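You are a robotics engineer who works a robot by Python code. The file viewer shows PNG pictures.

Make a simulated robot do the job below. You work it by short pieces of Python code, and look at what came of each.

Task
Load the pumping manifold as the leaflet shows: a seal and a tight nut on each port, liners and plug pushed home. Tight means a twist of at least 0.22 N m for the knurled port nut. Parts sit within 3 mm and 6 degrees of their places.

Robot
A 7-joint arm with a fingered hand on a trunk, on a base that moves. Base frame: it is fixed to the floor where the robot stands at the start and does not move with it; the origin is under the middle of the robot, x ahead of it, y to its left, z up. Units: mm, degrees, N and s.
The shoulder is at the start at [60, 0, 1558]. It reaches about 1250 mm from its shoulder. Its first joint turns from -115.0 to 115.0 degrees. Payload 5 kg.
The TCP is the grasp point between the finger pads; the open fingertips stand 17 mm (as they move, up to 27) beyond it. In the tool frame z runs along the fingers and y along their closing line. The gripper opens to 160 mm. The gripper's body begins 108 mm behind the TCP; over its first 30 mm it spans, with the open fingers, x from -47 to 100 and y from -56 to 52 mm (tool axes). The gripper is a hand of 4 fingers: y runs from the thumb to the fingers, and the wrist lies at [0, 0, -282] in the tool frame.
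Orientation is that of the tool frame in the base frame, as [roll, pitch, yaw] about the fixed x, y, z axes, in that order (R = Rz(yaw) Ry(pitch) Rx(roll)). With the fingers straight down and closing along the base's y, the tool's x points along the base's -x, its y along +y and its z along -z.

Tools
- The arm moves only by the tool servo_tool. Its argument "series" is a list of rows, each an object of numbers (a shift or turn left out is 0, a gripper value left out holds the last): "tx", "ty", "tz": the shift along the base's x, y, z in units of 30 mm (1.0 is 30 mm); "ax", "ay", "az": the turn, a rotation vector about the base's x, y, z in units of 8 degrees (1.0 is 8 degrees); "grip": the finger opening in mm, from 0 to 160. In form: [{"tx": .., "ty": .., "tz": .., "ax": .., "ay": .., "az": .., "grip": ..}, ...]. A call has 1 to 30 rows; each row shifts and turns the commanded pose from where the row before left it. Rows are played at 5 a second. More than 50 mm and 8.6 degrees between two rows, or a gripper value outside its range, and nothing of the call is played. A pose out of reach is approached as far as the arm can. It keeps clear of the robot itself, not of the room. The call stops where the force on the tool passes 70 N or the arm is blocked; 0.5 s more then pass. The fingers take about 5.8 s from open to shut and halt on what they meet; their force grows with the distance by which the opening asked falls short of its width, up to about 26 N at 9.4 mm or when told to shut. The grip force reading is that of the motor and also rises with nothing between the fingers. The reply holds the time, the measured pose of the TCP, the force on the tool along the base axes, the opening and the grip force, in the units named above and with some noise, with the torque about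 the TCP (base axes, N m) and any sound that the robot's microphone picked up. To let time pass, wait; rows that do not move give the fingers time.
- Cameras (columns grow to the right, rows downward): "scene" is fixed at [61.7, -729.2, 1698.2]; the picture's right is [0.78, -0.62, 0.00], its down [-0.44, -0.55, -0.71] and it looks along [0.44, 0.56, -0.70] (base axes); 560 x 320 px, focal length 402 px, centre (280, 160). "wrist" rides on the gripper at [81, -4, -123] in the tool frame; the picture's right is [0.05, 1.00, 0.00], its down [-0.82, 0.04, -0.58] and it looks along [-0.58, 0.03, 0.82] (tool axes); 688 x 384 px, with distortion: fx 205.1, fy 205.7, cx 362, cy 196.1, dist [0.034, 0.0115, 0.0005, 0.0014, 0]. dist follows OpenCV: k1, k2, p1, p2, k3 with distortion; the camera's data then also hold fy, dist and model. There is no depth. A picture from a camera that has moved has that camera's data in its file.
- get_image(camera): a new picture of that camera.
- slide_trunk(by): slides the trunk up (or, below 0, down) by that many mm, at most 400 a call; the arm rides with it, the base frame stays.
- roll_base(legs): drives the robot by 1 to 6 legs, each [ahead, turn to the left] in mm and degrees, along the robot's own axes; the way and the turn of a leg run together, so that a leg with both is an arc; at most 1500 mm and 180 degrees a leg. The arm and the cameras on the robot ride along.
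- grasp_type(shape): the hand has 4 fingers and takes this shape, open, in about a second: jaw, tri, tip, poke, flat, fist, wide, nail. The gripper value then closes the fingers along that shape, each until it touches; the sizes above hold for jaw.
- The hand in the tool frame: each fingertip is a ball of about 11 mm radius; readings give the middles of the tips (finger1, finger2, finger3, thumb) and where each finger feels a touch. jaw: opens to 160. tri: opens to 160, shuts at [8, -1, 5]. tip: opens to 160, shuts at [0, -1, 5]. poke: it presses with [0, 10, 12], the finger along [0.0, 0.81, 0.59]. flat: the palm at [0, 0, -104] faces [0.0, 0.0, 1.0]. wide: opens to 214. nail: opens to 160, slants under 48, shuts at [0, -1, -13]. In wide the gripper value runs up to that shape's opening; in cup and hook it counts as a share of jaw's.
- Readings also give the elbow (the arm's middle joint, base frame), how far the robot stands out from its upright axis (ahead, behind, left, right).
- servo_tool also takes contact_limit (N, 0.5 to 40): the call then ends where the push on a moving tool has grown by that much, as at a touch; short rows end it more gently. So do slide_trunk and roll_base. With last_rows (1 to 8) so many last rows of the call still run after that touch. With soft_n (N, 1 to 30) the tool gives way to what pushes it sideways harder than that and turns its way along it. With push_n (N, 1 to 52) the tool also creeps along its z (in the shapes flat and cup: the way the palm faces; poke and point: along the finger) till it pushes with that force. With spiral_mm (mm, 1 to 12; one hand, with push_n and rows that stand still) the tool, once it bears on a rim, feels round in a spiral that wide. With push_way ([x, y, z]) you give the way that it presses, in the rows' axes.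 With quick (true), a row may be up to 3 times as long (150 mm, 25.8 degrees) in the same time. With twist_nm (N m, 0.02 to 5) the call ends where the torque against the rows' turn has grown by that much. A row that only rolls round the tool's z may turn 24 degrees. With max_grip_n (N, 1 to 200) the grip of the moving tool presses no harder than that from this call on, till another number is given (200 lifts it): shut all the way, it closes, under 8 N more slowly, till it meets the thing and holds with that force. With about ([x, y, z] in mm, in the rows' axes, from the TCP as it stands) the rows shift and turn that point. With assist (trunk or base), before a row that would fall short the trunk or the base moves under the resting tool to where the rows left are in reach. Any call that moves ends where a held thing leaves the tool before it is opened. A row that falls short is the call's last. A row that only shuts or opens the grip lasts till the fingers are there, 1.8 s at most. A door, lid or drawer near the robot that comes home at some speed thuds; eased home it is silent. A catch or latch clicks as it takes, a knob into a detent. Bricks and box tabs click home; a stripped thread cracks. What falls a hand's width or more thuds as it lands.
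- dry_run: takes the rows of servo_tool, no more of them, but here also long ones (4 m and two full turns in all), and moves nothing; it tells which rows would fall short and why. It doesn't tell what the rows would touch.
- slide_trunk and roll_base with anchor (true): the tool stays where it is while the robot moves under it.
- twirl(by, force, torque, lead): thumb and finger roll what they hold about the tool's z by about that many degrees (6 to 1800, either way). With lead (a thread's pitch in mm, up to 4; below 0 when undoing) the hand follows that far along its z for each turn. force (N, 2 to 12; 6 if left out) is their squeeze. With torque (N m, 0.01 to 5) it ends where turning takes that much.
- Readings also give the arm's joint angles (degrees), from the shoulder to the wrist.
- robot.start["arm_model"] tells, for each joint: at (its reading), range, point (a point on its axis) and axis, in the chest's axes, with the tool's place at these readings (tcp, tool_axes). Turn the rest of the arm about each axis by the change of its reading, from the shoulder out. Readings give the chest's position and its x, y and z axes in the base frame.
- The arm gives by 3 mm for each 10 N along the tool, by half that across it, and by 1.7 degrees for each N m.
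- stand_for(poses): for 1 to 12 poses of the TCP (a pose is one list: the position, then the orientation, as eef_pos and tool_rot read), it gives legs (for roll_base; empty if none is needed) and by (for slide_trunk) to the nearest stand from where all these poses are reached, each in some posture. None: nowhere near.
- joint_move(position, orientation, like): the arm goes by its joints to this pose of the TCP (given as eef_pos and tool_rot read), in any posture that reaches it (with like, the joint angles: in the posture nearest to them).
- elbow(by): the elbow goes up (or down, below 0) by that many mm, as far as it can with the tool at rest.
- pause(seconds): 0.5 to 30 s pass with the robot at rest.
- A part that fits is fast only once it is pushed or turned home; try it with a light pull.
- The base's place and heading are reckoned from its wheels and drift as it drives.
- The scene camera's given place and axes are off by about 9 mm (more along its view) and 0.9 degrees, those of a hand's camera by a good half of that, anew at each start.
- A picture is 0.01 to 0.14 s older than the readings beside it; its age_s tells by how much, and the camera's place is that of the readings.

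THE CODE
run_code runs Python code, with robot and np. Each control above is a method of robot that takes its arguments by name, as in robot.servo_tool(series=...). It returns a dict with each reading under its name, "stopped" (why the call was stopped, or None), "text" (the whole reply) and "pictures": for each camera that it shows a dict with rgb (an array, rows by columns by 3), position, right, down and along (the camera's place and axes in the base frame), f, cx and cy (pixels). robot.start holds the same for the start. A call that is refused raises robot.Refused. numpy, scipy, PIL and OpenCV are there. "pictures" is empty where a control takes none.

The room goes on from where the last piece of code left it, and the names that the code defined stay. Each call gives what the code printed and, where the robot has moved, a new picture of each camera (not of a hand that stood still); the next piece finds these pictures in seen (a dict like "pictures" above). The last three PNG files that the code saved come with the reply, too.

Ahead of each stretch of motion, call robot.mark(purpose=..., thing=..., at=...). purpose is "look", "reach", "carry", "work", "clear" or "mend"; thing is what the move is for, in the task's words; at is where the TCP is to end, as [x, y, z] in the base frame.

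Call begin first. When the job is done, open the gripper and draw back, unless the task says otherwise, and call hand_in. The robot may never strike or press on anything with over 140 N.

Request:
begin()

```text
The code runs in /workdir/runs/start0.
t: 0.0
eef_pos: [379.1, -636.9, 1171.2]
tool_rot: [180.0, 0.1, -180.0]
force: [-0.2, -0.7, 0.2]
ft_torque: [0.01, 0.01, 0.03]
finger_gap: 160.1
grasp_force: 0.0
shape: jaw
fingertips: [[30.7, 90.9, 7.2], [0.3, 90.3, 7.0], [-30.4, 89.7, 7.3], [-0.1, -91.5, 3.6]]
joint angles: [76.3, 55.4, 18.3, 93.8, -26.6, 35.1, -133.4]
elbow: [177.5, -418.1, 1808.7]
trunk travel left (down, up): [-913.0, 77.0]
robot x, y, heading: [-1.3, -2.3, -0.1]
stands out: [448.0, 310.0, 350.0, 745.0]
chest position: [0.0, -0.7, 1557.4]
chest axes: [[1.0, 0.0, 0.0], [0.0, 1.0, 0.0002], [0.0, -0.0002, 1.0]]
at 0 s; pictures: scene, wrist
```

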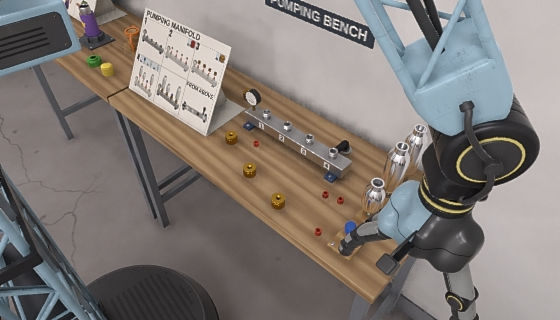

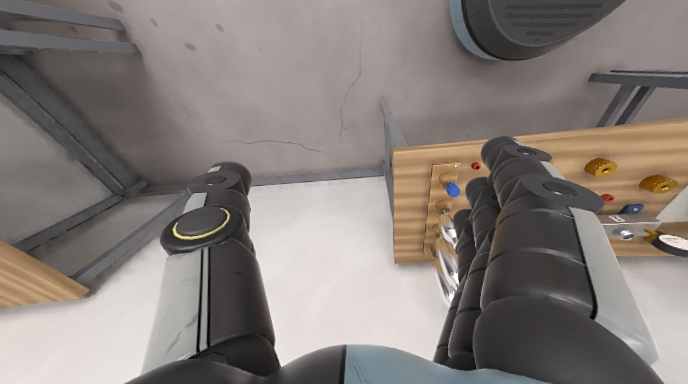

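```python
import numpy as np, cv2
from PIL import Image
print(robot.start.keys())
for k,v in robot.start.items():
    if k not in('pictures',): print(k, v)
for c,p in robot.start['pictures'].items():
    print(c,{k:v for k,v in p.items() if k!='rgb'}, p['rgb'].shape)
def crop(p,box,s,name):
    im=Image.fromarray(p['rgb'] if isinstance(p,dict) else p).crop(box)
    im=im.resize((im.width*s,im.height*s),Image.LANCZOS); im.save(name)
S=robot.start['pictures']['scene'];W=robot.start['pictures']['wrist']
crop(S,(120,0,250,140),8,'a.png')
crop(S,(210,70,450,270),5,'b.png')
crop(W,(380,110,688,320),4,'c.png')
```

```text
dict_keys(['stopped', 'text', 't', 'eef_pos', 'tool_rot', 'force', 'ft_torque', 'finger_gap', 'grasp_force', 'shape', 'fingertips', 'joint angles', 'elbow', 'trunk travel left (down, up)', 'robot x, y, heading', 'stands out', 'chest position', 'chest axes', 'pictures', 'arm_model'])
stopped None
text t: 0.0
eef_pos: [379.1, -636.9, 1171.2]
tool_rot: [180.0, 0.1, -180.0]
force: [-0.2, -0.7, 0.2]
ft_torque: [0.01, 0.01, 0.03]
finger_gap: 160.1
grasp_force: 0.0
shape: jaw
fingertips: [[30.7, 90.9, 7.2], [0.3, 90.3, 7.0], [-30.4, 89.7, 7.3], [-0.1, -91.5, 3.6]]
joint angles: [76.3, 55.4, 18.3, 93.8, -26.6, 35.1, -133.4]
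elbow: [177.5, -418.1, 1808.7]
trunk travel left (down, up): [-913.0, 77.0]
robot x, y, heading: [-1.3, -2.3, -0.1]
stands out: [448.0, 310.0, 350.0, 745.0]
chest position: [0.0, -0.7, 1557.4]
chest axes: [[1.0, 0.0, 0.0], [0.0, 1.0, 0.0002], [0.0, -0.0002, 1.0]]
t 0.0
eef_pos [379.1, -636.9, 1171.2]
tool_rot [180.0, 0.1, -180.0]
force [-0.2, -0.7, 0.2]
ft_torque [0.01, 0.01, 0.03]
finger_gap 160.1
grasp_force 0.0
shape jaw
fingertips [[30.7, 90.9, 7.2], [0.3, 90.3, 7.0], [-30.4, 89.7, 7.3], [-0.1, -91.5, 3.6]]
joint angles [76.3, 55.4, 18.3, 93.8, -26.6, 35.1, -133.4]
elbow [177.5, -418.1, 1808.7]
trunk travel left (down, up) [-913.0, 77.0]
robot x, y, heading [-1.3, -2.3, -0.1]
stands out [448.0, 310.0, 350.0, 745.0]
chest position [0.0, -0.7, 1557.4]
chest axes [[1.0, 0.0, 0.0], [0.0, 1.0, 0.0002], [0.0, -0.0002, 1.0]]
arm_model {'at': [76.27, 55.38, 18.31, 93.8, -26.58, 35.15, -133.37], 'range': [[-112.0, 112.0], [-18.0, 155.0], [-147.0, 147.0], [2.0, 147.0], [-164.0, 164.0], [-115.0, 115.0], [-172.0, 172.0]], 'point': [[59.9, 0.3, -99.9], [59.9, 0.3, 0.1], [89.2, -119.4, 85.2], [176.2, -418.1, 250.0], [247.7, -512.2, 151.8], [379.1, -636.1, -104.2], [379.2, -636.1, -174.2]], 'axis': [[0.0, -0.0002, -1.0], [0.9714, 0.2373, 0.0], [0.1953, -0.7993, 0.5683], [0.8798, 0.3988, 0.2585], [0.4194, -0.3956, -0.8171], [0.6868, 0.7268, 0.0007], [0.0012, -0.0002, -1.0]], 'slides': [False, False, False, False, False, False, False], 'tcp': [379.4, -636.2, -386.0], 'tool_axes': [[-1.0, 0.0002, -0.0012], [0.0002, 1.0, -0.0002], [0.0012, -0.0002, -1.0]]}
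scene {'position': array([  61.7, -729.2, 1698.2]), 'right': array([ 0.7838, -0.621 ,  0.    ]), 'down': array([-0.4353, -0.5494, -0.7132]), 'along': array([ 0.4429,  0.559 , -0.701 ]), 'f': 401.9, 'cx': 280.0, 'cy': 160.0, 'age_s': 0.095} (320, 560, 3)
wrist {'position': array([ 298.2, -640.6, 1292.9]), 'right': array([-5.200e-02,  9.987e-01,  3.000e-04]), 'down': array([0.8144, 0.0422, 0.5789]), 'along': array([ 0.5781,  0.0303, -0.8154]), 'f': 205.1, 'cx': 362.0, 'cy': 196.1, 'fy': 205.7, 'dist': array([0.034 , 0.0115, 0.0005, 0.0014, 0.    ]), 'model': 'radial', 'age_s': 0.028} (384, 688, 3)
at 0 s; pictures: a.png, b.png, c.png
```

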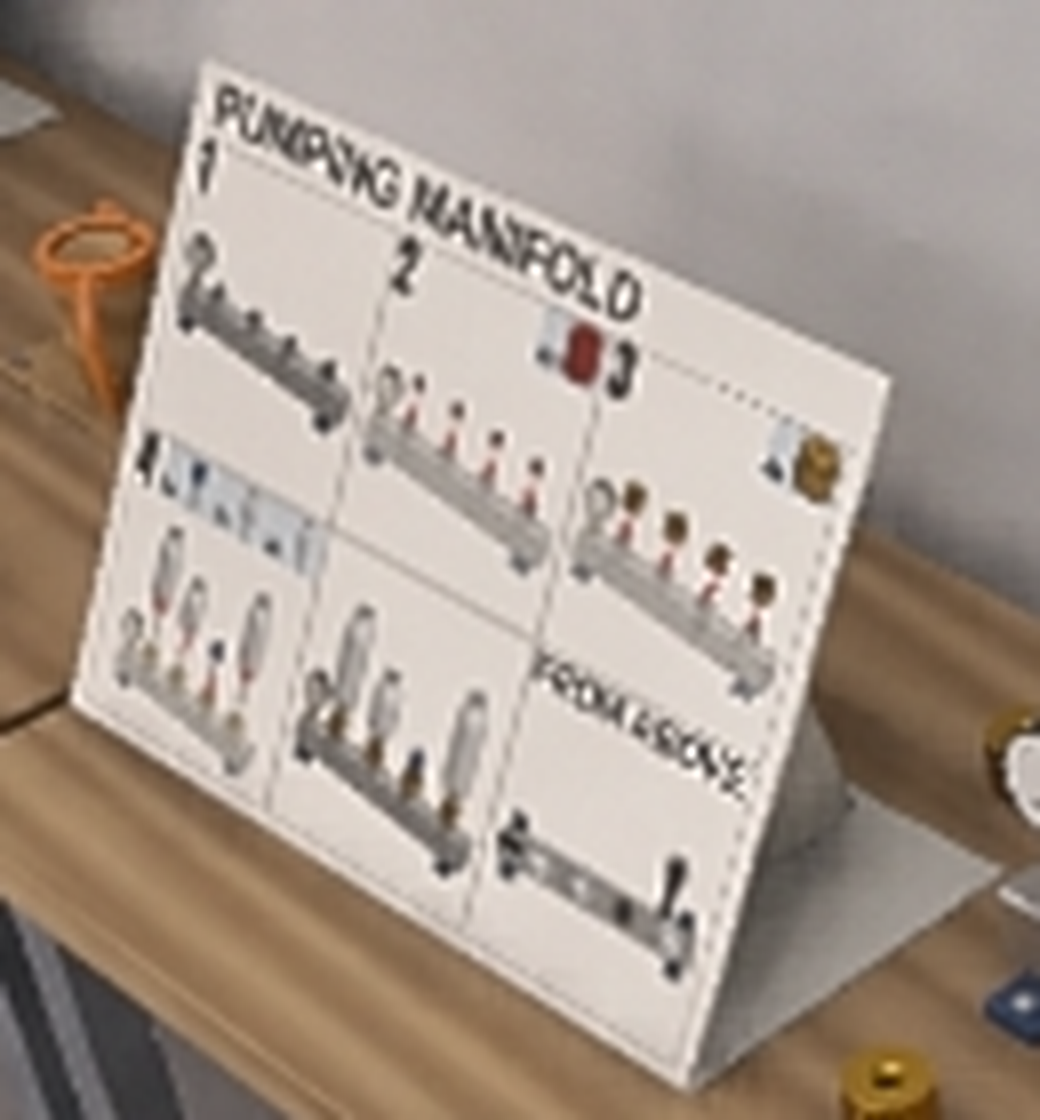

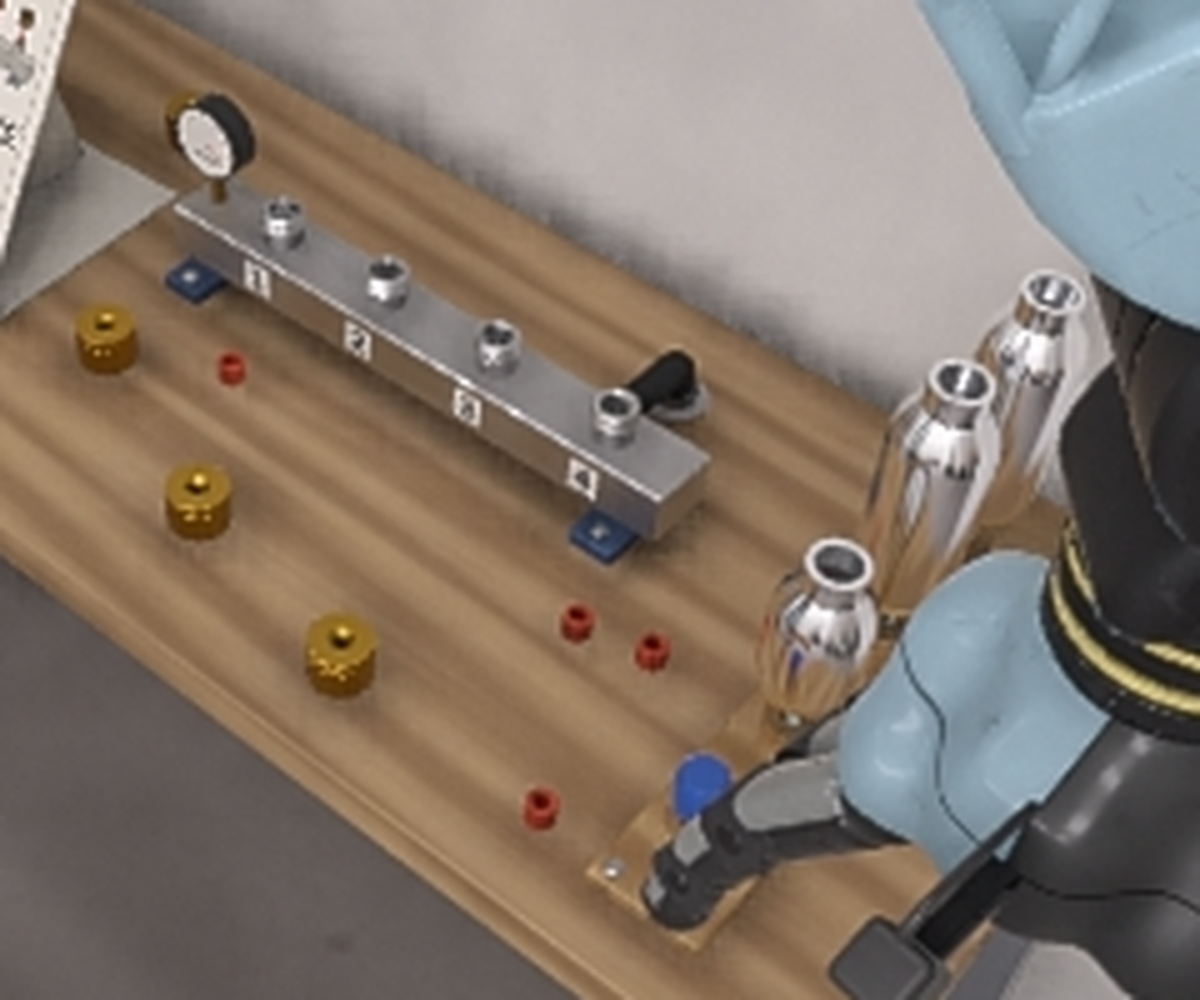

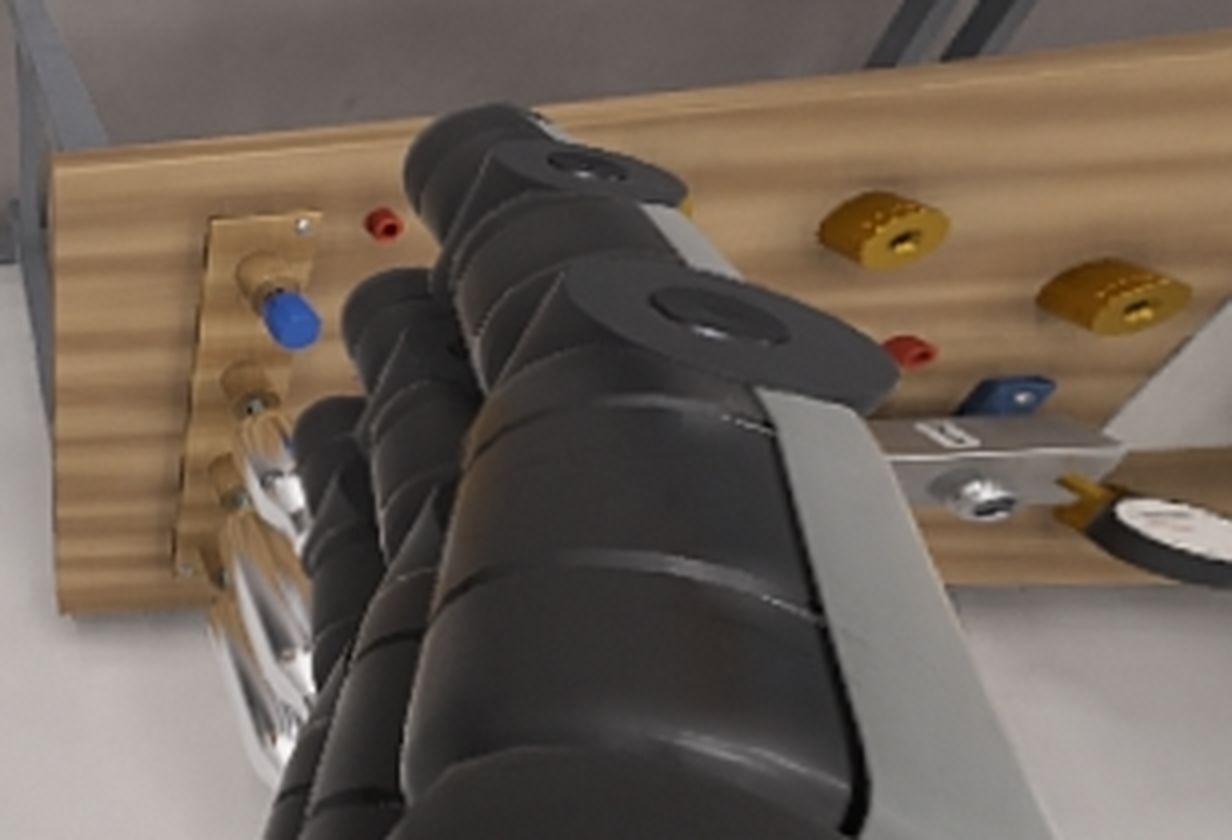

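```python
from scipy.spatial.transform import Rotation as Rot
def ray(p,u,v):
    if 'dist' in p:
        K=np.array([[p['f'],0,p['cx']],[0,p['fy'],p['cy']],[0,0,1.]])
        x,y=cv2.undistortPointsIter(np.array([[[u,v]]],float),K,np.array(p['dist'],float),None,None,(3,100,1e-9))[0,0]
    else:
        x=(u-p['cx'])/p['f'];y=(v-p['cy'])/p['f']
    d=x*np.array(p['right'])+y*np.array(p['down'])+np.array(p['along'])
    return np.array(p['position'],float),d/np.linalg.norm(d)
def proj(p,X):
    d=np.array(X,float)-p['position']
    x=d@p['right']/(d@p['along']);y=d@p['down']/(d@p['along'])
    if 'dist' in p:
        k1,k2,p1,p2,k3=p['dist'];r2=x*x+y*y;s=1+k1*r2+k2*r2*r2+k3*r2**3
        x,y=x*s+2*p1*x*y+p2*(r2+2*x*x),y*s+p1*(r2+2*y*y)+2*p2*x*y
        return np.array([p['cx']+p['f']*x,p['cy']+p['fy']*y])
    return np.array([p['cx']+p['f']*x,p['cy']+p['f']*y])
def tri(*rs):
    A=np.zeros((3,3));b=np.zeros(3)
    for o,d in rs:
        M=np.eye(3)-np.outer(d,d);A+=M;b+=M@o
    X=np.linalg.solve(A,b)
    return X.round(1),[round(float(np.linalg.norm(np.cross(X-o,d))),1) for o,d in rs]
def onz(p,u,v,z):
    o,d=ray(p,u,v);return (o+d*(z-o[2])/d[2]).round(1)
def avg(cam,n=8):
    ps=[robot.get_image(camera=cam)['pictures'][cam] for i in range(n)]
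    p=dict(ps[-1]);p['rgb']=np.mean([q['rgb'].astype(float) for q in ps],0).round().astype(np.uint8)
    for k in('position','right','down','along'): p[k]=np.mean([q[k] for q in ps],0)
    return p
S0=avg('scene',12);W0=avg('wrist',6)
print(robot.get_image(camera='scene')['text'])
pairs={'seal_near':((210+541/5,70+803/5),(380+388/4,110+228/4)),
'plug':((210+703/5,70+778/5),(380+297/4,110+326/4)),
'nutB':((210+198/5,70+482/5),(380+905/4,110+241/4)),
'nutA':((210+105/5,70+322/5),(380+1139/4,110+308/4)),
'screw':((210+612/5,70+869/5),(380+304/4,110+226/4)),
'port1':((210+284/5,70+209/5),(380+990/4,110+505/4)),
'foot':((210+190/5,70+275/5),(380+1022/4,110+398/4)),
'seal1':((210+231/5,70+366/5),(380+912/4,110+351/4))}
for k,(a,b) in pairs.items(): print(k,tri(ray(S0,*a),ray(W0,*b)))
src=np.float32([[120+208/8,62/8],[120+890/8,378/8],[120+690/8,1088/8],[120+72/8,705/8]])-0.5
M=cv2.getPerspectiveTransform(src,np.float32([[0,0],[1200,0],[1200,900],[0,900]]))
Image.fromarray(cv2.warpPerspective(S0['rgb'],M,(1200,900),flags=cv2.INTER_LANCZOS4)).save('a.png')
crop(S0,(0,0,560,320),3,'b.png')
```

```text
taken
seal_near (array([ 628.3, -208.2,  625.6]), [5.3, 5.3])
plug (array([ 739.2, -250.5,  612. ]), [0.3, 0.3])
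nutB (array([563.3,  68.9, 744.8]), [2.3, 2.3])
nutA (array([602.8, 235.9, 753.8]), [0.7, 0.7])
screw (array([ 664.2, -245.4,  557.8]), [6.9, 6.9])
port1 (array([752.3, 213.8, 799.8]), [4.5, 4.5])
foot (array([699.1, 265.6, 731. ]), [3.4, 3.4])
seal1 (array([666.8, 171.9, 721.3]), [1.3, 1.3])
at 0 s; pictures: a.png, b.png
```

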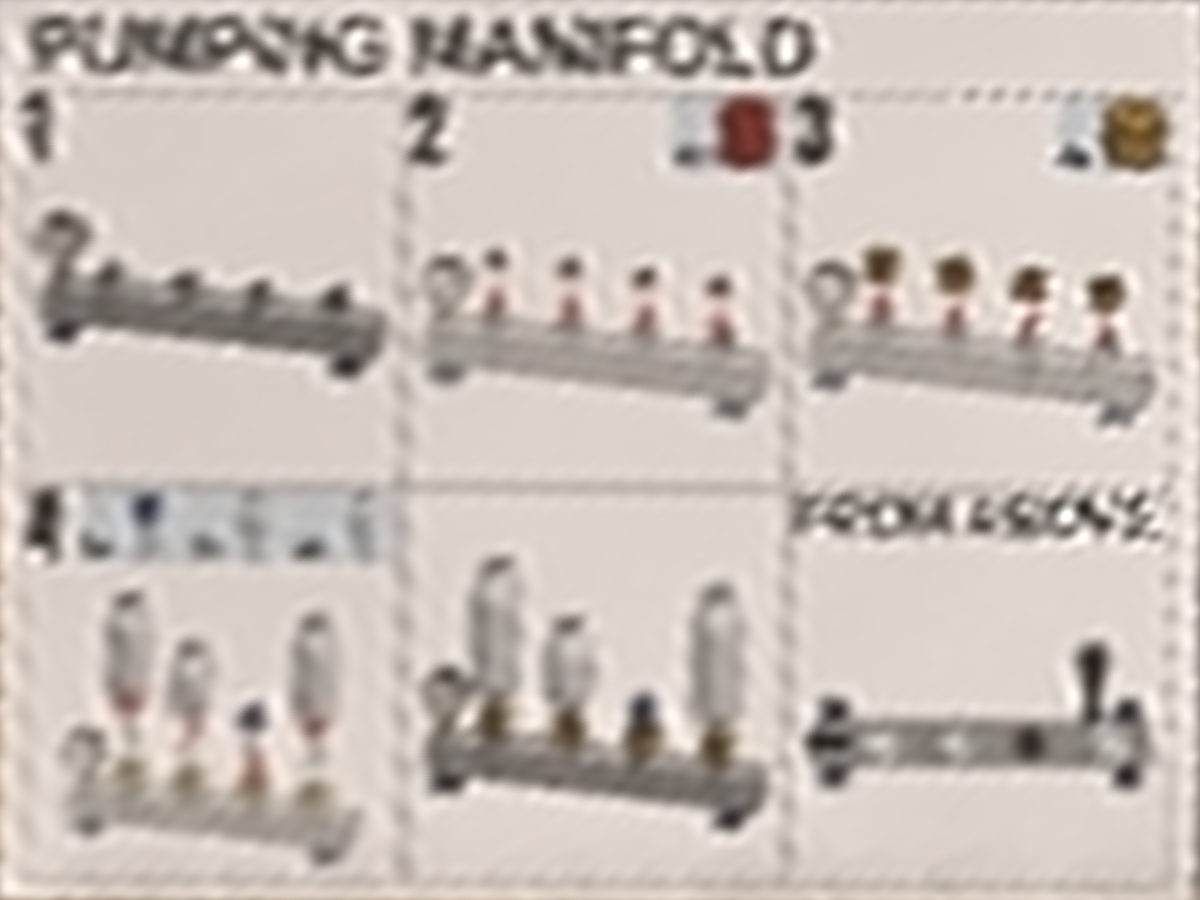

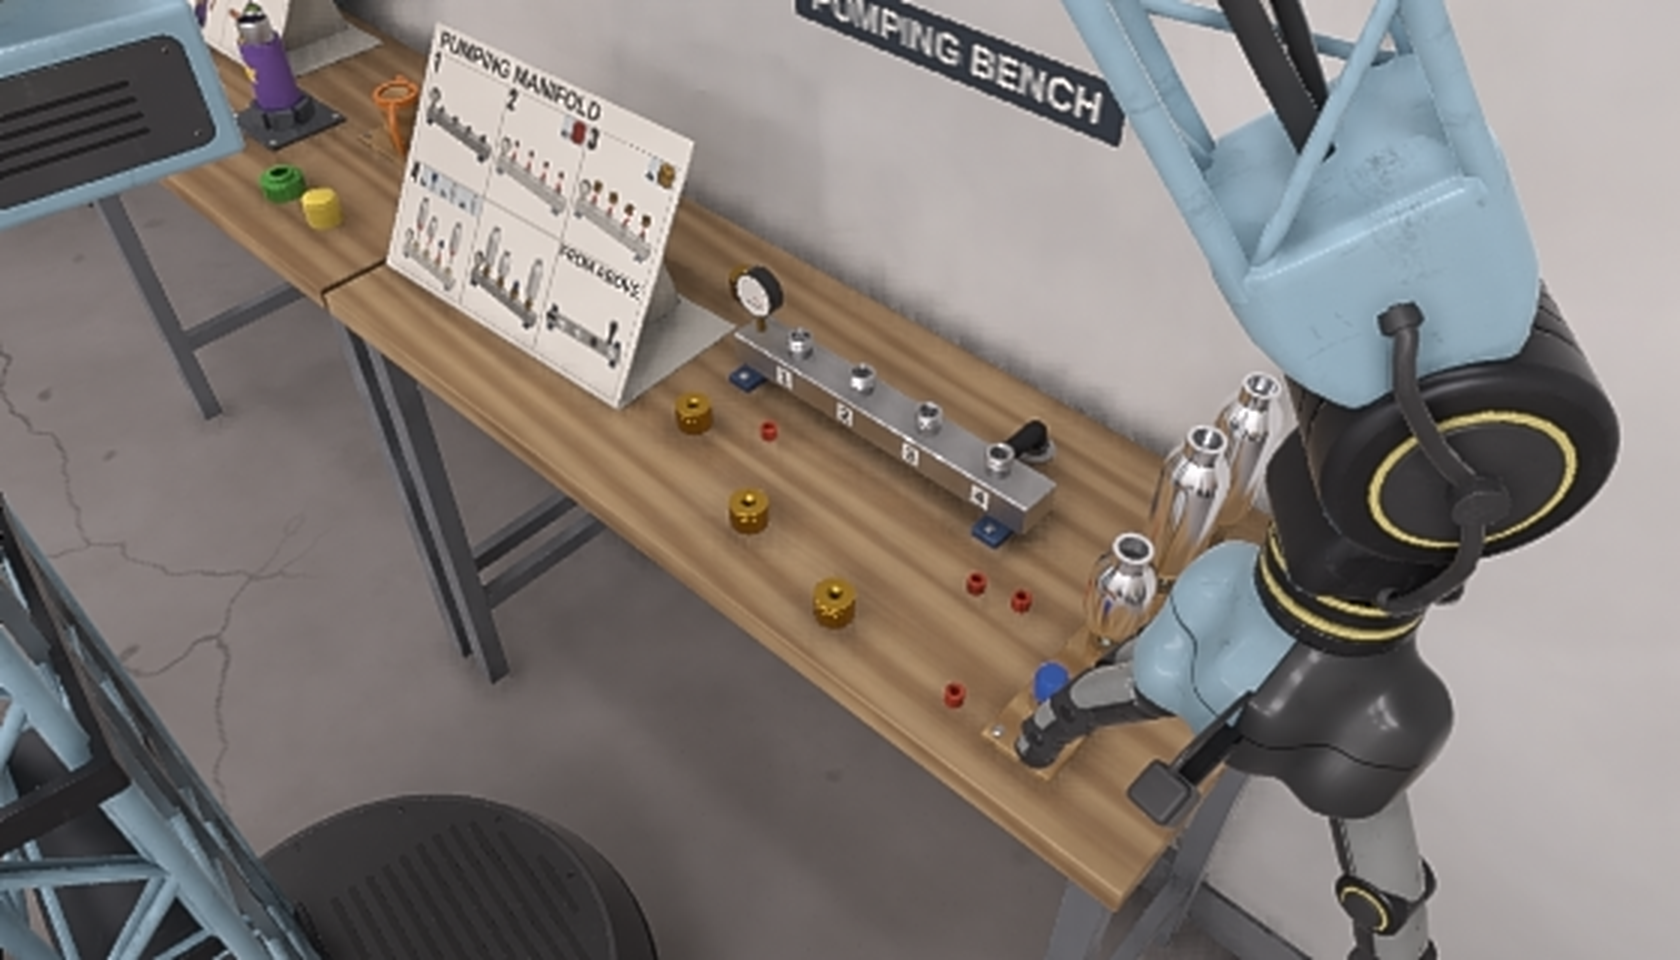

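```python
r=robot.get_image(camera='wrist');print({k:v for k,v in r.items() if k!='pictures'})
def s3(u,v): return ((u+.5)/3-.5,(v+.5)/3-.5)
zt=715
for k,(u,v,h) in dict(sealN=(954,692,16),sealM=(976,580,16),sealR=(1021,597,16),sealL=(768,428,16),nutA=(693,402,32),nutB=(748,499,32),nutC=(834,591,32),nutD=(745,274,32),
   p1=(800,335,85),p2=(862,371,85),p3=(929,410,85),p4=(1000,452,85),screw=(997,732,8),plug=(1052,676,80),short=(1133,548,190),tall1=(1207,438,270),tall2=(1261,386,270),
   leafR=(618,408,0),leafL=(387,265,0),leafB=(738,327,0),corner=(1127,895,0),cornerL=(325,294,0)).items():
    print(k,onz(S0,*s3(u,v),zt+h))
for k,(u,v,h) in dict(corner=(394,148,0),cornerB=(395,263,0),sealN=(477,167,16),screw=(456,166.5,8),b1=(446,179,8),b2=(441,205,8),b3=(437,228,8),b4=(431,249,8)).items(): print(k,onz(W0,u,v,zt+h))
print(robot.stand_for(poses=[[860,400,735,180,0,180],[570,-260,730,180,0,180],[760,210,1150,180,0,180],[850,-330,1100,180,0,180]]))
```

```text
{'stopped': None, 'text': 'taken', 'taken': ''}
sealN [ 577.2 -255.3  731. ]
sealM [ 691.9 -163.4  731. ]
sealR [ 712.7 -209.6  731. ]
sealL [660.5 167.4 731. ]
nutA [607.2 246.7 747. ]
nutB [564.2  71.  747. ]
nutC [556.7 -92.9 747. ]
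nutD [810.1 426.2 747. ]
p1 [747.  215.8 800. ]
p2 [762.6 115.9 800. ]
p3 [778.3  15.  800. ]
p4 [792.9 -85.2 800. ]
screw [ 582.5 -311.   723. ]
plug [ 625.6 -329.3  795. ]
short [ 713.4 -324.3  905. ]
tall1 [ 796.8 -317.4  985. ]
tall2 [ 891.5 -302.3  985. ]
leafR [546.4 327.7 715. ]
leafL [448.9 799.5 715. ]
leafB [757.4 370.6 715. ]
corner [ 560.  -497.4  715. ]
cornerL [353.1 786.2 715. ]
corner [ 529.3 -533.8  715. ]
cornerB [1064.8 -453.3  715. ]
sealN [ 571.3 -279.2  731. ]
screw [ 576.4 -337.6  723. ]
b1 [ 621.5 -354.9  723. ]
b2 [ 725.9 -342.   723. ]
b3 [ 835.5 -327.2  723. ]
b4 [ 954.3 -321.1  723. ]
{'stopped': None, 'text': 'legs: [[0.0, 26.6], [167.7, 0.0], [0.0, -26.6]]\nby: -300.0', 'legs': [[0.0, 26.6], [167.7, 0.0], [0.0, -26.6]], 'by': -300.0, 'pictures': {}}
at 0 s; pictures: scene, wrist
```

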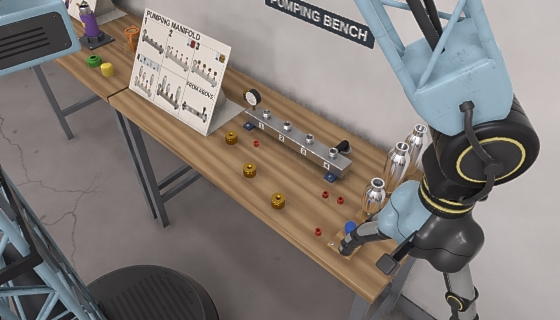

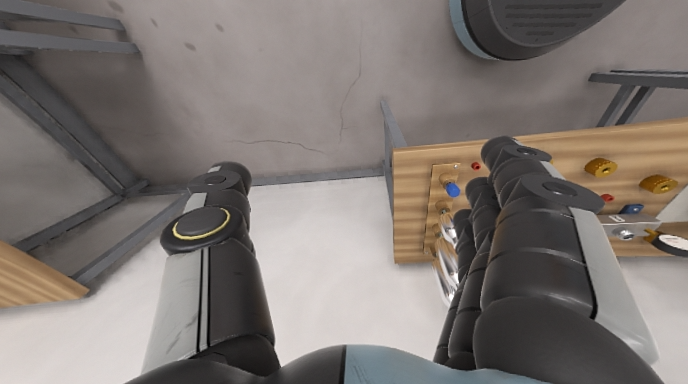

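```python
for P in ([[815,428,730,180,0,180]],[[905,-315,960,180,0,180],[905,-315,1120,180,0,180]],[[815,428,730,180,0,180],[905,-315,960,180,0,180],[905,-315,1120,180,0,180],[555,-95,730,180,0,180]]):
    print(robot.stand_for(poses=P)['text'])
AM=robot.start['arm_model']
def fk(q):
    T=np.eye(4);pts=[]
    for i in range(7):
        a=np.array(AM['axis'][i]);p=np.array(AM['point'][i]);R=Rot.from_rotvec(a/np.linalg.norm(a)*np.radians(q[i]-AM['at'][i])).as_matrix()
        M=np.eye(4);M[:3,:3]=R;M[:3,3]=p-R@p
        pts.append(T[:3,:3]@p+T[:3,3]);T=T@M
    return T[:3,:3]@AM['tcp']+T[:3,3],T[:3,:3]@np.array(AM['tool_axes']).T,pts
for q4 in (2,10,20,30,40,60,90,120,147):
    q=list(AM['at']);q[3]=q4;print(q4,np.linalg.norm(fk(q)[2][5]-np.array(AM['point'][1])).round())
print(robot.dry_run(series=[dict(tx=200/30,ty=380/30,tz=-300/30),dict(tz=-140/30),dict(tx=170/30,ty=470/30,tz=80/30),dict(tx=70/30,ty=210/30,tz=-80/30)])['text'])
```

```text
legs: [[0.0, 45.0], [212.1, 0.0], [0.0, -45.0]]
by: -200.0
legs: [[0.0, -26.6], [167.7, 0.0], [0.0, 26.6]]
by: -100.0
legs: [[0.0, 18.4], [237.2, 0.0], [0.0, -18.4]]
by: -100.0
2 961.0
10 964.0
20 960.0
30 950.0
40 932.0
60 875.0
90 740.0
120 556.0
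147 357.0
would fall short: row 4 (row 4: the arm would meet the robot's body; short by 99.0 mm and 0.0 degrees; the last pose is in reach with the trunk moved by -150.0 mm; with assist the robot looks for a place from which the rows are in reach)
fingertips at the last pose, as now bent (base frame): [[789.0, 514.0, 724.0], [819.0, 514.0, 724.0], [849.0, 514.0, 724.0], [819.0, 332.0, 727.0]]
at 0 s; pictures: scene, wrist
```

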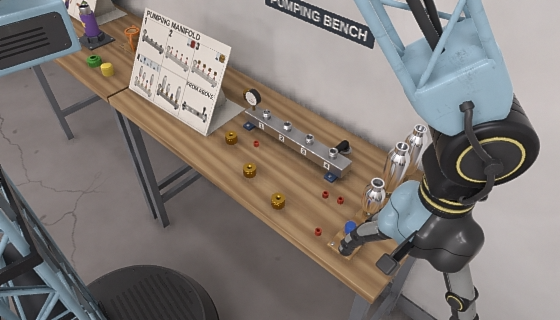

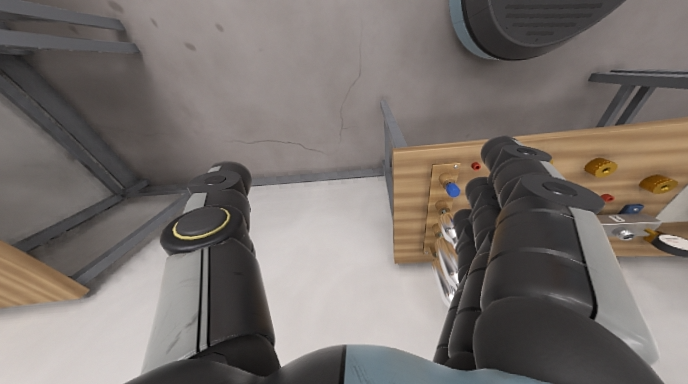

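```python
from scipy.spatial.transform import Slerp
ST=dict(robot.start); LOG=[]; PICS={}
PICS['W0']=dict(W0,st=dict(ST)); PICS['S0']=dict(S0,st=dict(ST))
def Rm(rpy): return Rot.from_euler('xyz',rpy,degrees=True)
def down(yaw=0): return Rot.from_euler('z',yaw,degrees=True)*Rm([180,0,180])
def upd(r,show=True,full=False):
    global ST
    ST={k:v for k,v in r.items() if k!='pictures'};LOG.append(ST)
    if full: print(r['text'])
    elif show:
        skip=('elbow','trunk travel','robot x','stands out','chest ')
        print(' | '.join(l for l in r['text'].split('\n') if not l.startswith(skip)))
    return r
def pos(): return np.array(ST['eef_pos'],float)
def rot(): return Rm(ST['tool_rot'])
def mkrows(wps,R=None,grip=None,vmax=36,amax=12,wmax=7.5,blend=40,p0=None,R0=None,rspan=(0,1),gspan=None,vend=0):
    p0=pos() if p0 is None else np.array(p0,float);R0=rot() if R0 is None else R0
    P=[p0]+[np.array(w,float) for w in wps]
    pts=[P[0]]
    for i in range(1,len(P)-1):
        a,b,c=P[i-1],P[i],P[i+1];la=np.linalg.norm(b-a);lc=np.linalg.norm(c-b)
        bl=blend[i-1] if hasattr(blend,'__len__') else blend
        s=b+(a-b)/la*min(bl,la*.5);e=b+(c-b)/lc*min(bl,lc*.5)
        for t in np.linspace(0,1,20): pts.append((1-t)**2*s+2*t*(1-t)*b+t*t*e)
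    pts.append(P[-1]);pts=np.array(pts)
    L=np.r_[0,np.cumsum(np.linalg.norm(np.diff(pts,axis=0),axis=1))]
    rv=(R*R0.inv()).as_rotvec(degrees=True) if R is not None else np.zeros(3)
    for n in range(1,200):
        v=np.array([min(vmax,amax*(i+.7),vend+amax*(n-i-.5)) for i in range(n)])
        if v.sum()<L[-1]: continue
        s=np.r_[0,np.cumsum(v)/v.sum()]
        sr=np.clip((s-rspan[0])/(rspan[1]-rspan[0]),0,1)
        if np.diff(sr).max()*np.linalg.norm(rv)<=wmax: break
    X=np.array([np.interp(s*L[-1],L,pts[:,k]) for k in range(3)]).T
    rows=[]
    for i in range(n):
        d=(X[i+1]-X[i])/30;w=rv*(sr[i+1]-sr[i])/8
        row=dict(tx=float(d[0]),ty=float(d[1]),tz=float(d[2]),ax=float(w[0]),ay=float(w[1]),az=float(w[2]))
        if grip is not None and (gspan is None or s[i]>=gspan): row['grip']=float(grip)
        rows.append(row)
    return rows
def go(wps,R=None,grip=None,kw={},**k):
    rows=mkrows(wps,R,grip,**k)
    for i in range(0,len(rows),30):
        r=upd(robot.servo_tool(series=rows[i:i+30],**kw))
        if r['stopped']: print('STOPPED',r['stopped']);break
    return r
def snap(name,n=4,scene=False):
    PICS[name]=dict(avg('wrist',n),st=dict(ST))
    if scene: PICS[name+'s']=dict(avg('scene',n),st=dict(ST))
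    return PICS[name]
robot.mark(purpose='reach',thing='seal',at=[575,-262,735])
upd(robot.grasp_type(shape='tip'),full=True)
go([[545,-250,1100]],down(0),grip=60)
snap('A',scene=True)
upd(robot.slide_trunk(by=-220),full=True)
snap('B',scene=True)
crop(PICS['A'],(0,0,688,384),2,'a.png');crop(PICS['B'],(0,0,688,384),2,'b.png')
```

```text
t: 0.9
eef_pos: [379.1, -636.9, 1171.2]
tool_rot: [180.0, 0.1, -180.0]
force: [0.4, -0.8, -0.2]
ft_torque: [0.01, 0.02, 0.01]
finger_gap: 160.1
grasp_force: 0.2
shape: tip
fingertips: [[29.2, 122.4, -13.6], [0.3, 90.3, 7.0], [-29.4, 123.3, -14.0], [0.1, -92.9, 3.7]]
joint angles: [76.3, 55.4, 18.3, 93.8, -26.6, 35.2, -133.4]
elbow: [171.4, -418.6, 1807.5]
trunk travel left (down, up): [-913.0, 77.0]
robot x, y, heading: [-1.3, -2.3, -0.1]
stands out: [448.0, 310.0, 350.0, 745.0]
chest position: [0.0, -0.8, 1557.4]
chest axes: [[1.0, 0.0, 0.0], [0.0, 1.0, 0.0002], [0.0, -0.0002, 1.0]]
t: 4.4 | eef_pos: [545.8, -247.7, 1101.5] | tool_rot: [180.0, 0.0, -180.0] | force: [-0.2, 0.1, -0.5] | ft_torque: [0.0, -0.03, -0.03] | finger_gap: 60.9 | grasp_force: 0.1 | shape: tip | fingertips: [[30.2, 123.2, -13.1], [1.5, 39.4, 5.8], [-30.0, 122.7, -12.5], [0.4, -43.1, 4.1]] | joint angles: [32.1, 52.5, 5.9, 117.4, -24.8, 11.2, -94.1] | joints allow a turn about the tool's z of: [350.0, -120.0]
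t: 7.7
eef_pos: [544.7, -248.5, 881.5]
tool_rot: [180.0, 0.0, -180.0]
force: [-0.5, -0.6, -0.3]
ft_torque: [0.01, -0.01, 0.0]
finger_gap: 60.9
grasp_force: 0.0
shape: tip
fingertips: [[30.2, 123.2, -13.1], [1.5, 39.4, 5.8], [-30.0, 122.7, -12.5], [0.4, -43.1, 4.1]]
joint angles: [31.6, 52.5, 5.2, 117.5, -22.1, 10.9, -96.7]
elbow: [421.8, -218.8, 1605.1]
trunk travel left (down, up): [-693.0, 297.0]
robot x, y, heading: [-1.3, -2.3, -0.1]
stands out: [599.0, 310.0, 350.0, 350.0]
chest position: [0.5, -1.0, 1338.4]
chest axes: [[1.0, 0.0, -0.0001], [0.0, 1.0, 0.0001], [0.0001, -0.0001, 1.0]]
at 8 s; pictures: scene, wrist, a.png, b.png
```

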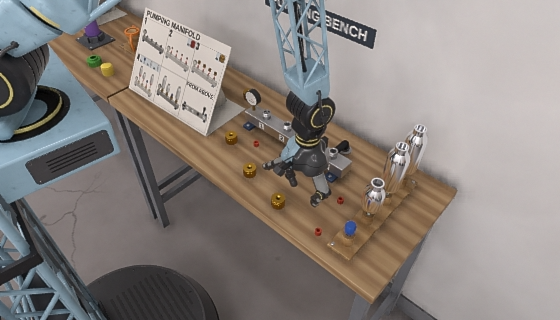

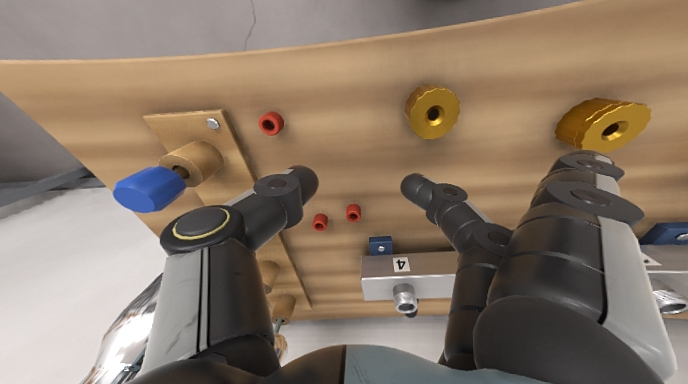

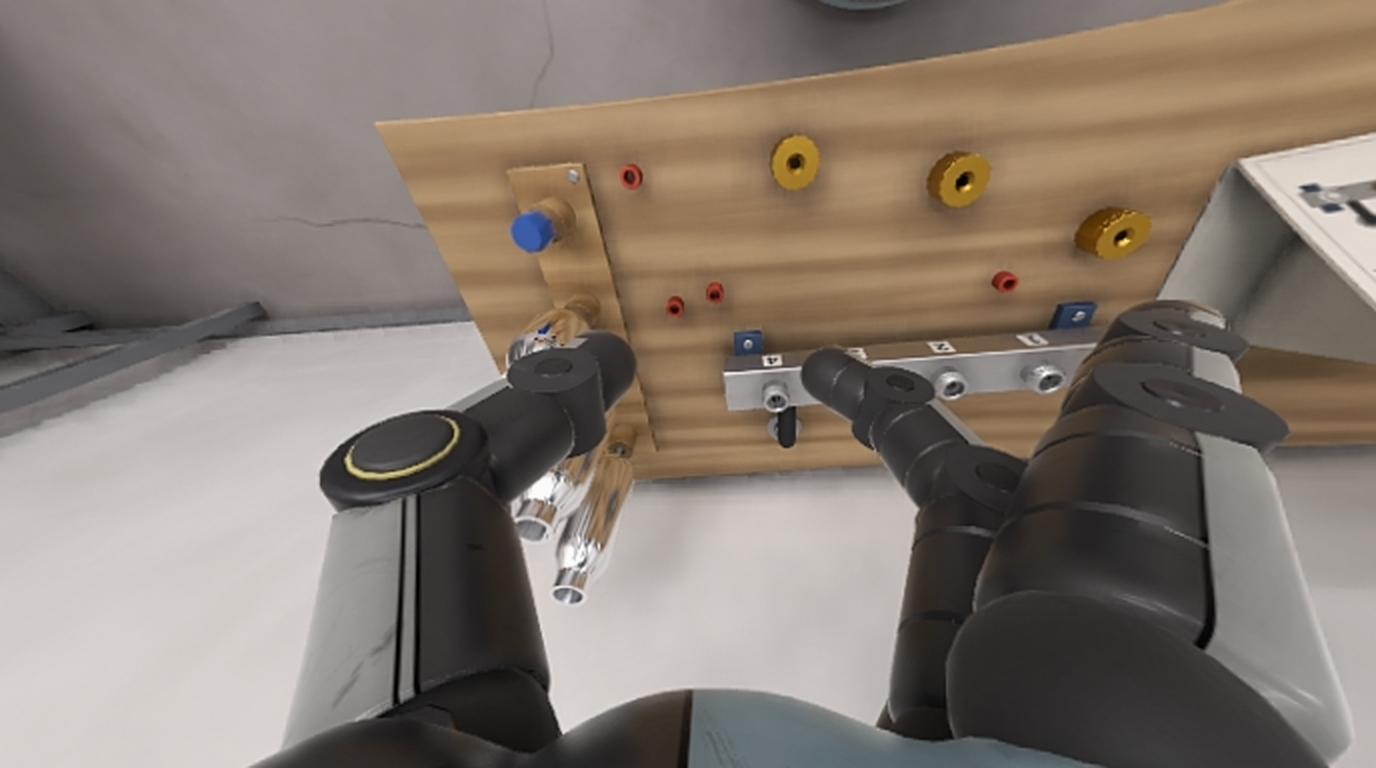

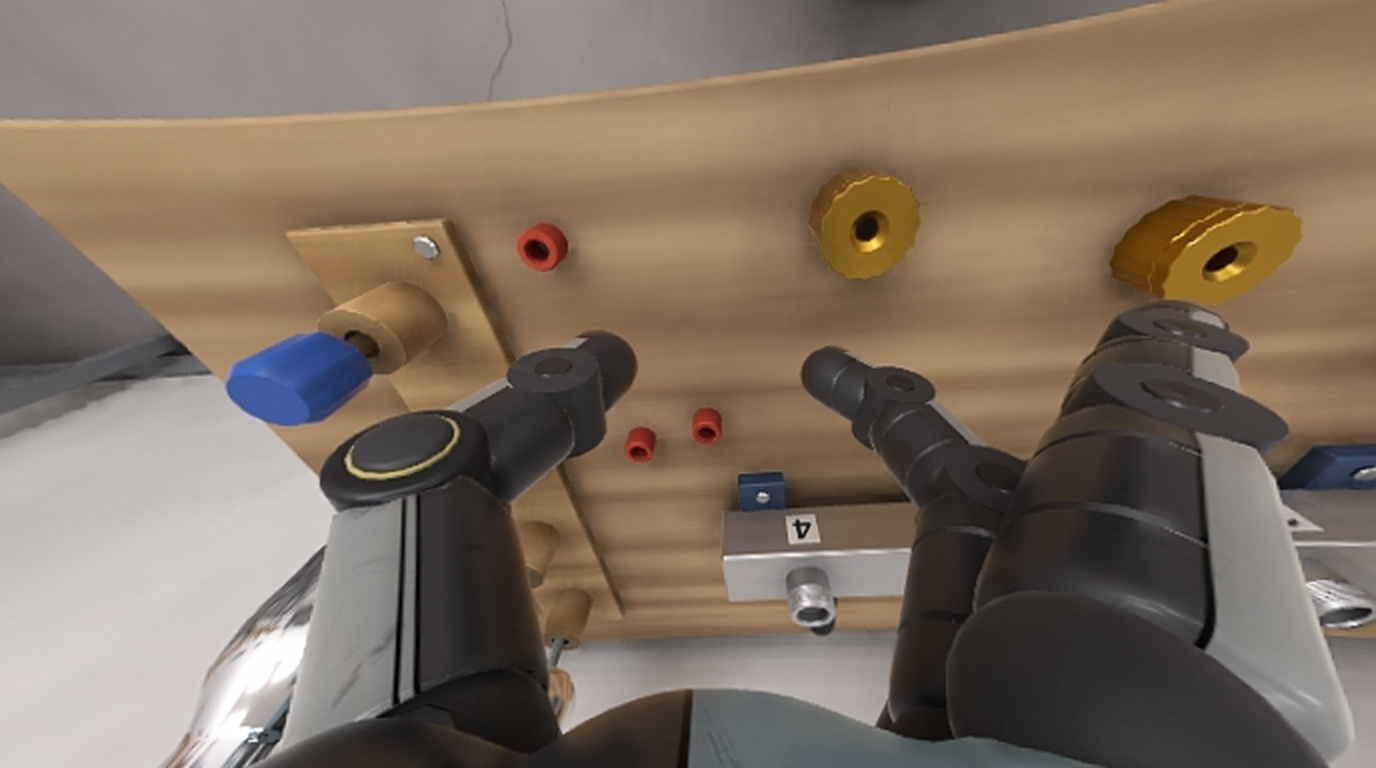

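```python
from PIL import ImageDraw
def tiles(items,name,half=14,s=10,cols=5):
    n=len(items);rows=(n+cols-1)//cols;w=2*half*s
    out=Image.new('RGB',(cols*(w+4),rows*(w+4)))
    for i,(pn,lab,(u,v)) in enumerate(items):
        M=np.array([[s,0,w/2-u*s],[0,s,w/2-v*s]],float)
        im=Image.fromarray(cv2.warpAffine(PICS[pn]['rgb'],M,(w,w),flags=cv2.INTER_CUBIC));d=ImageDraw.Draw(im)
        c=w/2
        for k in range(-half,half+1,2):
            d.ellipse([c+k*s-1,c-1,c+k*s+1,c+1],fill=(0,255,0));d.ellipse([c-1,c+k*s-1,c+1,c+k*s+1],fill=(0,255,0))
        d.text((3,3),f'{pn} {lab} {u:.1f},{v:.1f}',fill=(255,255,0))
        out.paste(im,((i%cols)*(w+4),(i//cols)*(w+4)))
    out.save(name)
def h2(u,v): return ((u+.5)/2-.5,(v+.5)/2-.5)
OBS={
'sealN':{'W0':(476.7,166.7),'A':h2(630,177),'B':h2(537,249),'Bs':s3(954,690)},
'sealM':{'A':h2(714,295),'B':h2(707,432),'S0':s3(976,579)},
'sealR':{'A':h2(674,309),'B':h2(638,451),'S0':s3(1021,596)},
'nutC':{'A':h2(796,163),'B':h2(869,229),'S0':s3(834,591)},
'nutB':{'W0':(605.8,169.8),'A':h2(964,181),'B':h2(1228,259),'S0':s3(748,499)},
'nutA':{'W0':(664.3,186.6),'A':h2(1123,236),'S0':s3(693,402)},
'screw':{'W0':(455.6,166),'A':h2(573,177),'B':h2(425,247),'S0':s3(997,732)},
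'foot4':{'A':h2(748,344),'B':h2(762,497),'S0':s3(990,529)},
'foot1':{'W0':(635,209),'A':h2(1079,316),'S0':s3(744,375)},
'p4':{'A':h2(775,400),'B':h2(813,614),'S0':s3(1000,452)},
'p2':{'A':h2(953,387),'S0':s3(862,371)},
'p1':{'W0':(627,235.8),'A':h2(1049,381),'S0':s3(800,335)},
'corner':{'W0':(393,148),'A':h2(375,123),'Bs':s3(1127,895)},
'plug':{'W0':(453.8,191),'A':h2(529,234),'B':h2(267,399),'Bs':s3(1052,676)},
'tall1':{'A':h2(535,528),'Bs':s3(1207,438)},
'tall2':{'A':h2(569,595),'Bs':s3(1261,386)},
'mfc':{'A':h2(724,374),'B':h2(722,556),'S0':(341.5,169.3)},
}
it=[(pn,k,uv) for k,o in OBS.items() for pn,uv in o.items()]
tiles(it[:20],'a.png');tiles(it[20:40],'b.png');tiles(it[40:],'c.png')
for k,o in OBS.items(): print(k,tri(*[ray(PICS[pn],*uv) for pn,uv in o.items()]), tri(*[ray(PICS[pn],*uv) for pn,uv in o.items() if pn in('W0','A','B')]) if len(o)>2 else '')
```

```text
sealN (array([ 521.7, -325.8,  832.7]), [17.1, 4.3, 4.3, 20.0]) (array([ 526.7, -333.7,  813.9]), [3.2, 0.7, 3.5])
sealM (array([ 601.2, -250.6,  864.1]), [10.2, 13.7, 9.0]) (array([ 635.8, -254.7,  803.7]), [0.4, 0.4])
sealR (array([ 620.7, -286.9,  858.7]), [9.3, 13.8, 9.1]) (array([ 653.2, -298.6,  805.2]), [0.5, 0.5])
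nutC (array([ 491.9, -199.1,  885.7]), [9.6, 11.7, 14.9]) (array([ 508. , -187.5,  814.1]), [1.4, 1.4])
nutB (array([516.6, -31.2, 826.3]), [7.8, 12.7, 9.8, 27.4]) (array([514.4, -49.5, 832.1]), [3.1, 1.2, 4.1])
nutA (array([565. , 148. , 811.9]), [7.5, 18.1, 22.7]) (array([554.9, 100.6, 836.6]), [0.9, 0.9])
screw (array([ 525.5, -375.5,  825.8]), [16.3, 4.5, 3.9, 18.8]) (array([ 530.1, -385.2,  809.6]), [2.5, 0.9, 3.1])
foot4 (array([ 655.6, -214.6,  857.3]), [8.5, 16.2, 14.0]) (array([ 690.9, -213.9,  807.5]), [0.2, 0.2])
foot1 (array([655.2, 178. , 787.5]), [6.7, 18.7, 22.2]) (array([636.9, 122.4, 819.7]), [0.8, 0.8])
p4 (array([ 698.1, -183. ,  899.9]), [8.5, 17.1, 21.5]) (array([ 721.4, -184.8,  871.6]), [0.9, 0.9])
p2 (array([ 550.2, -151.5, 1082.5]), [7.6, 7.6]) 
p1 (array([705.7, 133. , 848.6]), [6.4, 19.4, 22.9]) (array([681.4,  77.5, 878.4]), [1.6, 1.6])
corner (array([ 501.4, -536.9,  811.9]), [19.1, 2.4, 17.6]) (array([ 503.1, -550.6,  788.1]), [2.8, 2.8])
plug (array([ 557.3, -394.6,  893.9]), [16.6, 2.8, 5.4, 19.8]) (array([ 562. , -405.7,  881.2]), [1.7, 2.3, 2.1])
tall1 (array([ 709.7, -364.6, 1057.3]), [8.9, 8.9]) 
tall2 (array([ 791.4, -354.1, 1058.4]), [10.1, 10.1]) 
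mfc (array([ 677.5, -236. ,  882.9]), [8.3, 17.9, 17.2]) (array([ 711.5, -240.8,  840.9]), [0.2, 0.2])
at 8 s; pictures: a.png, b.png, c.png
```

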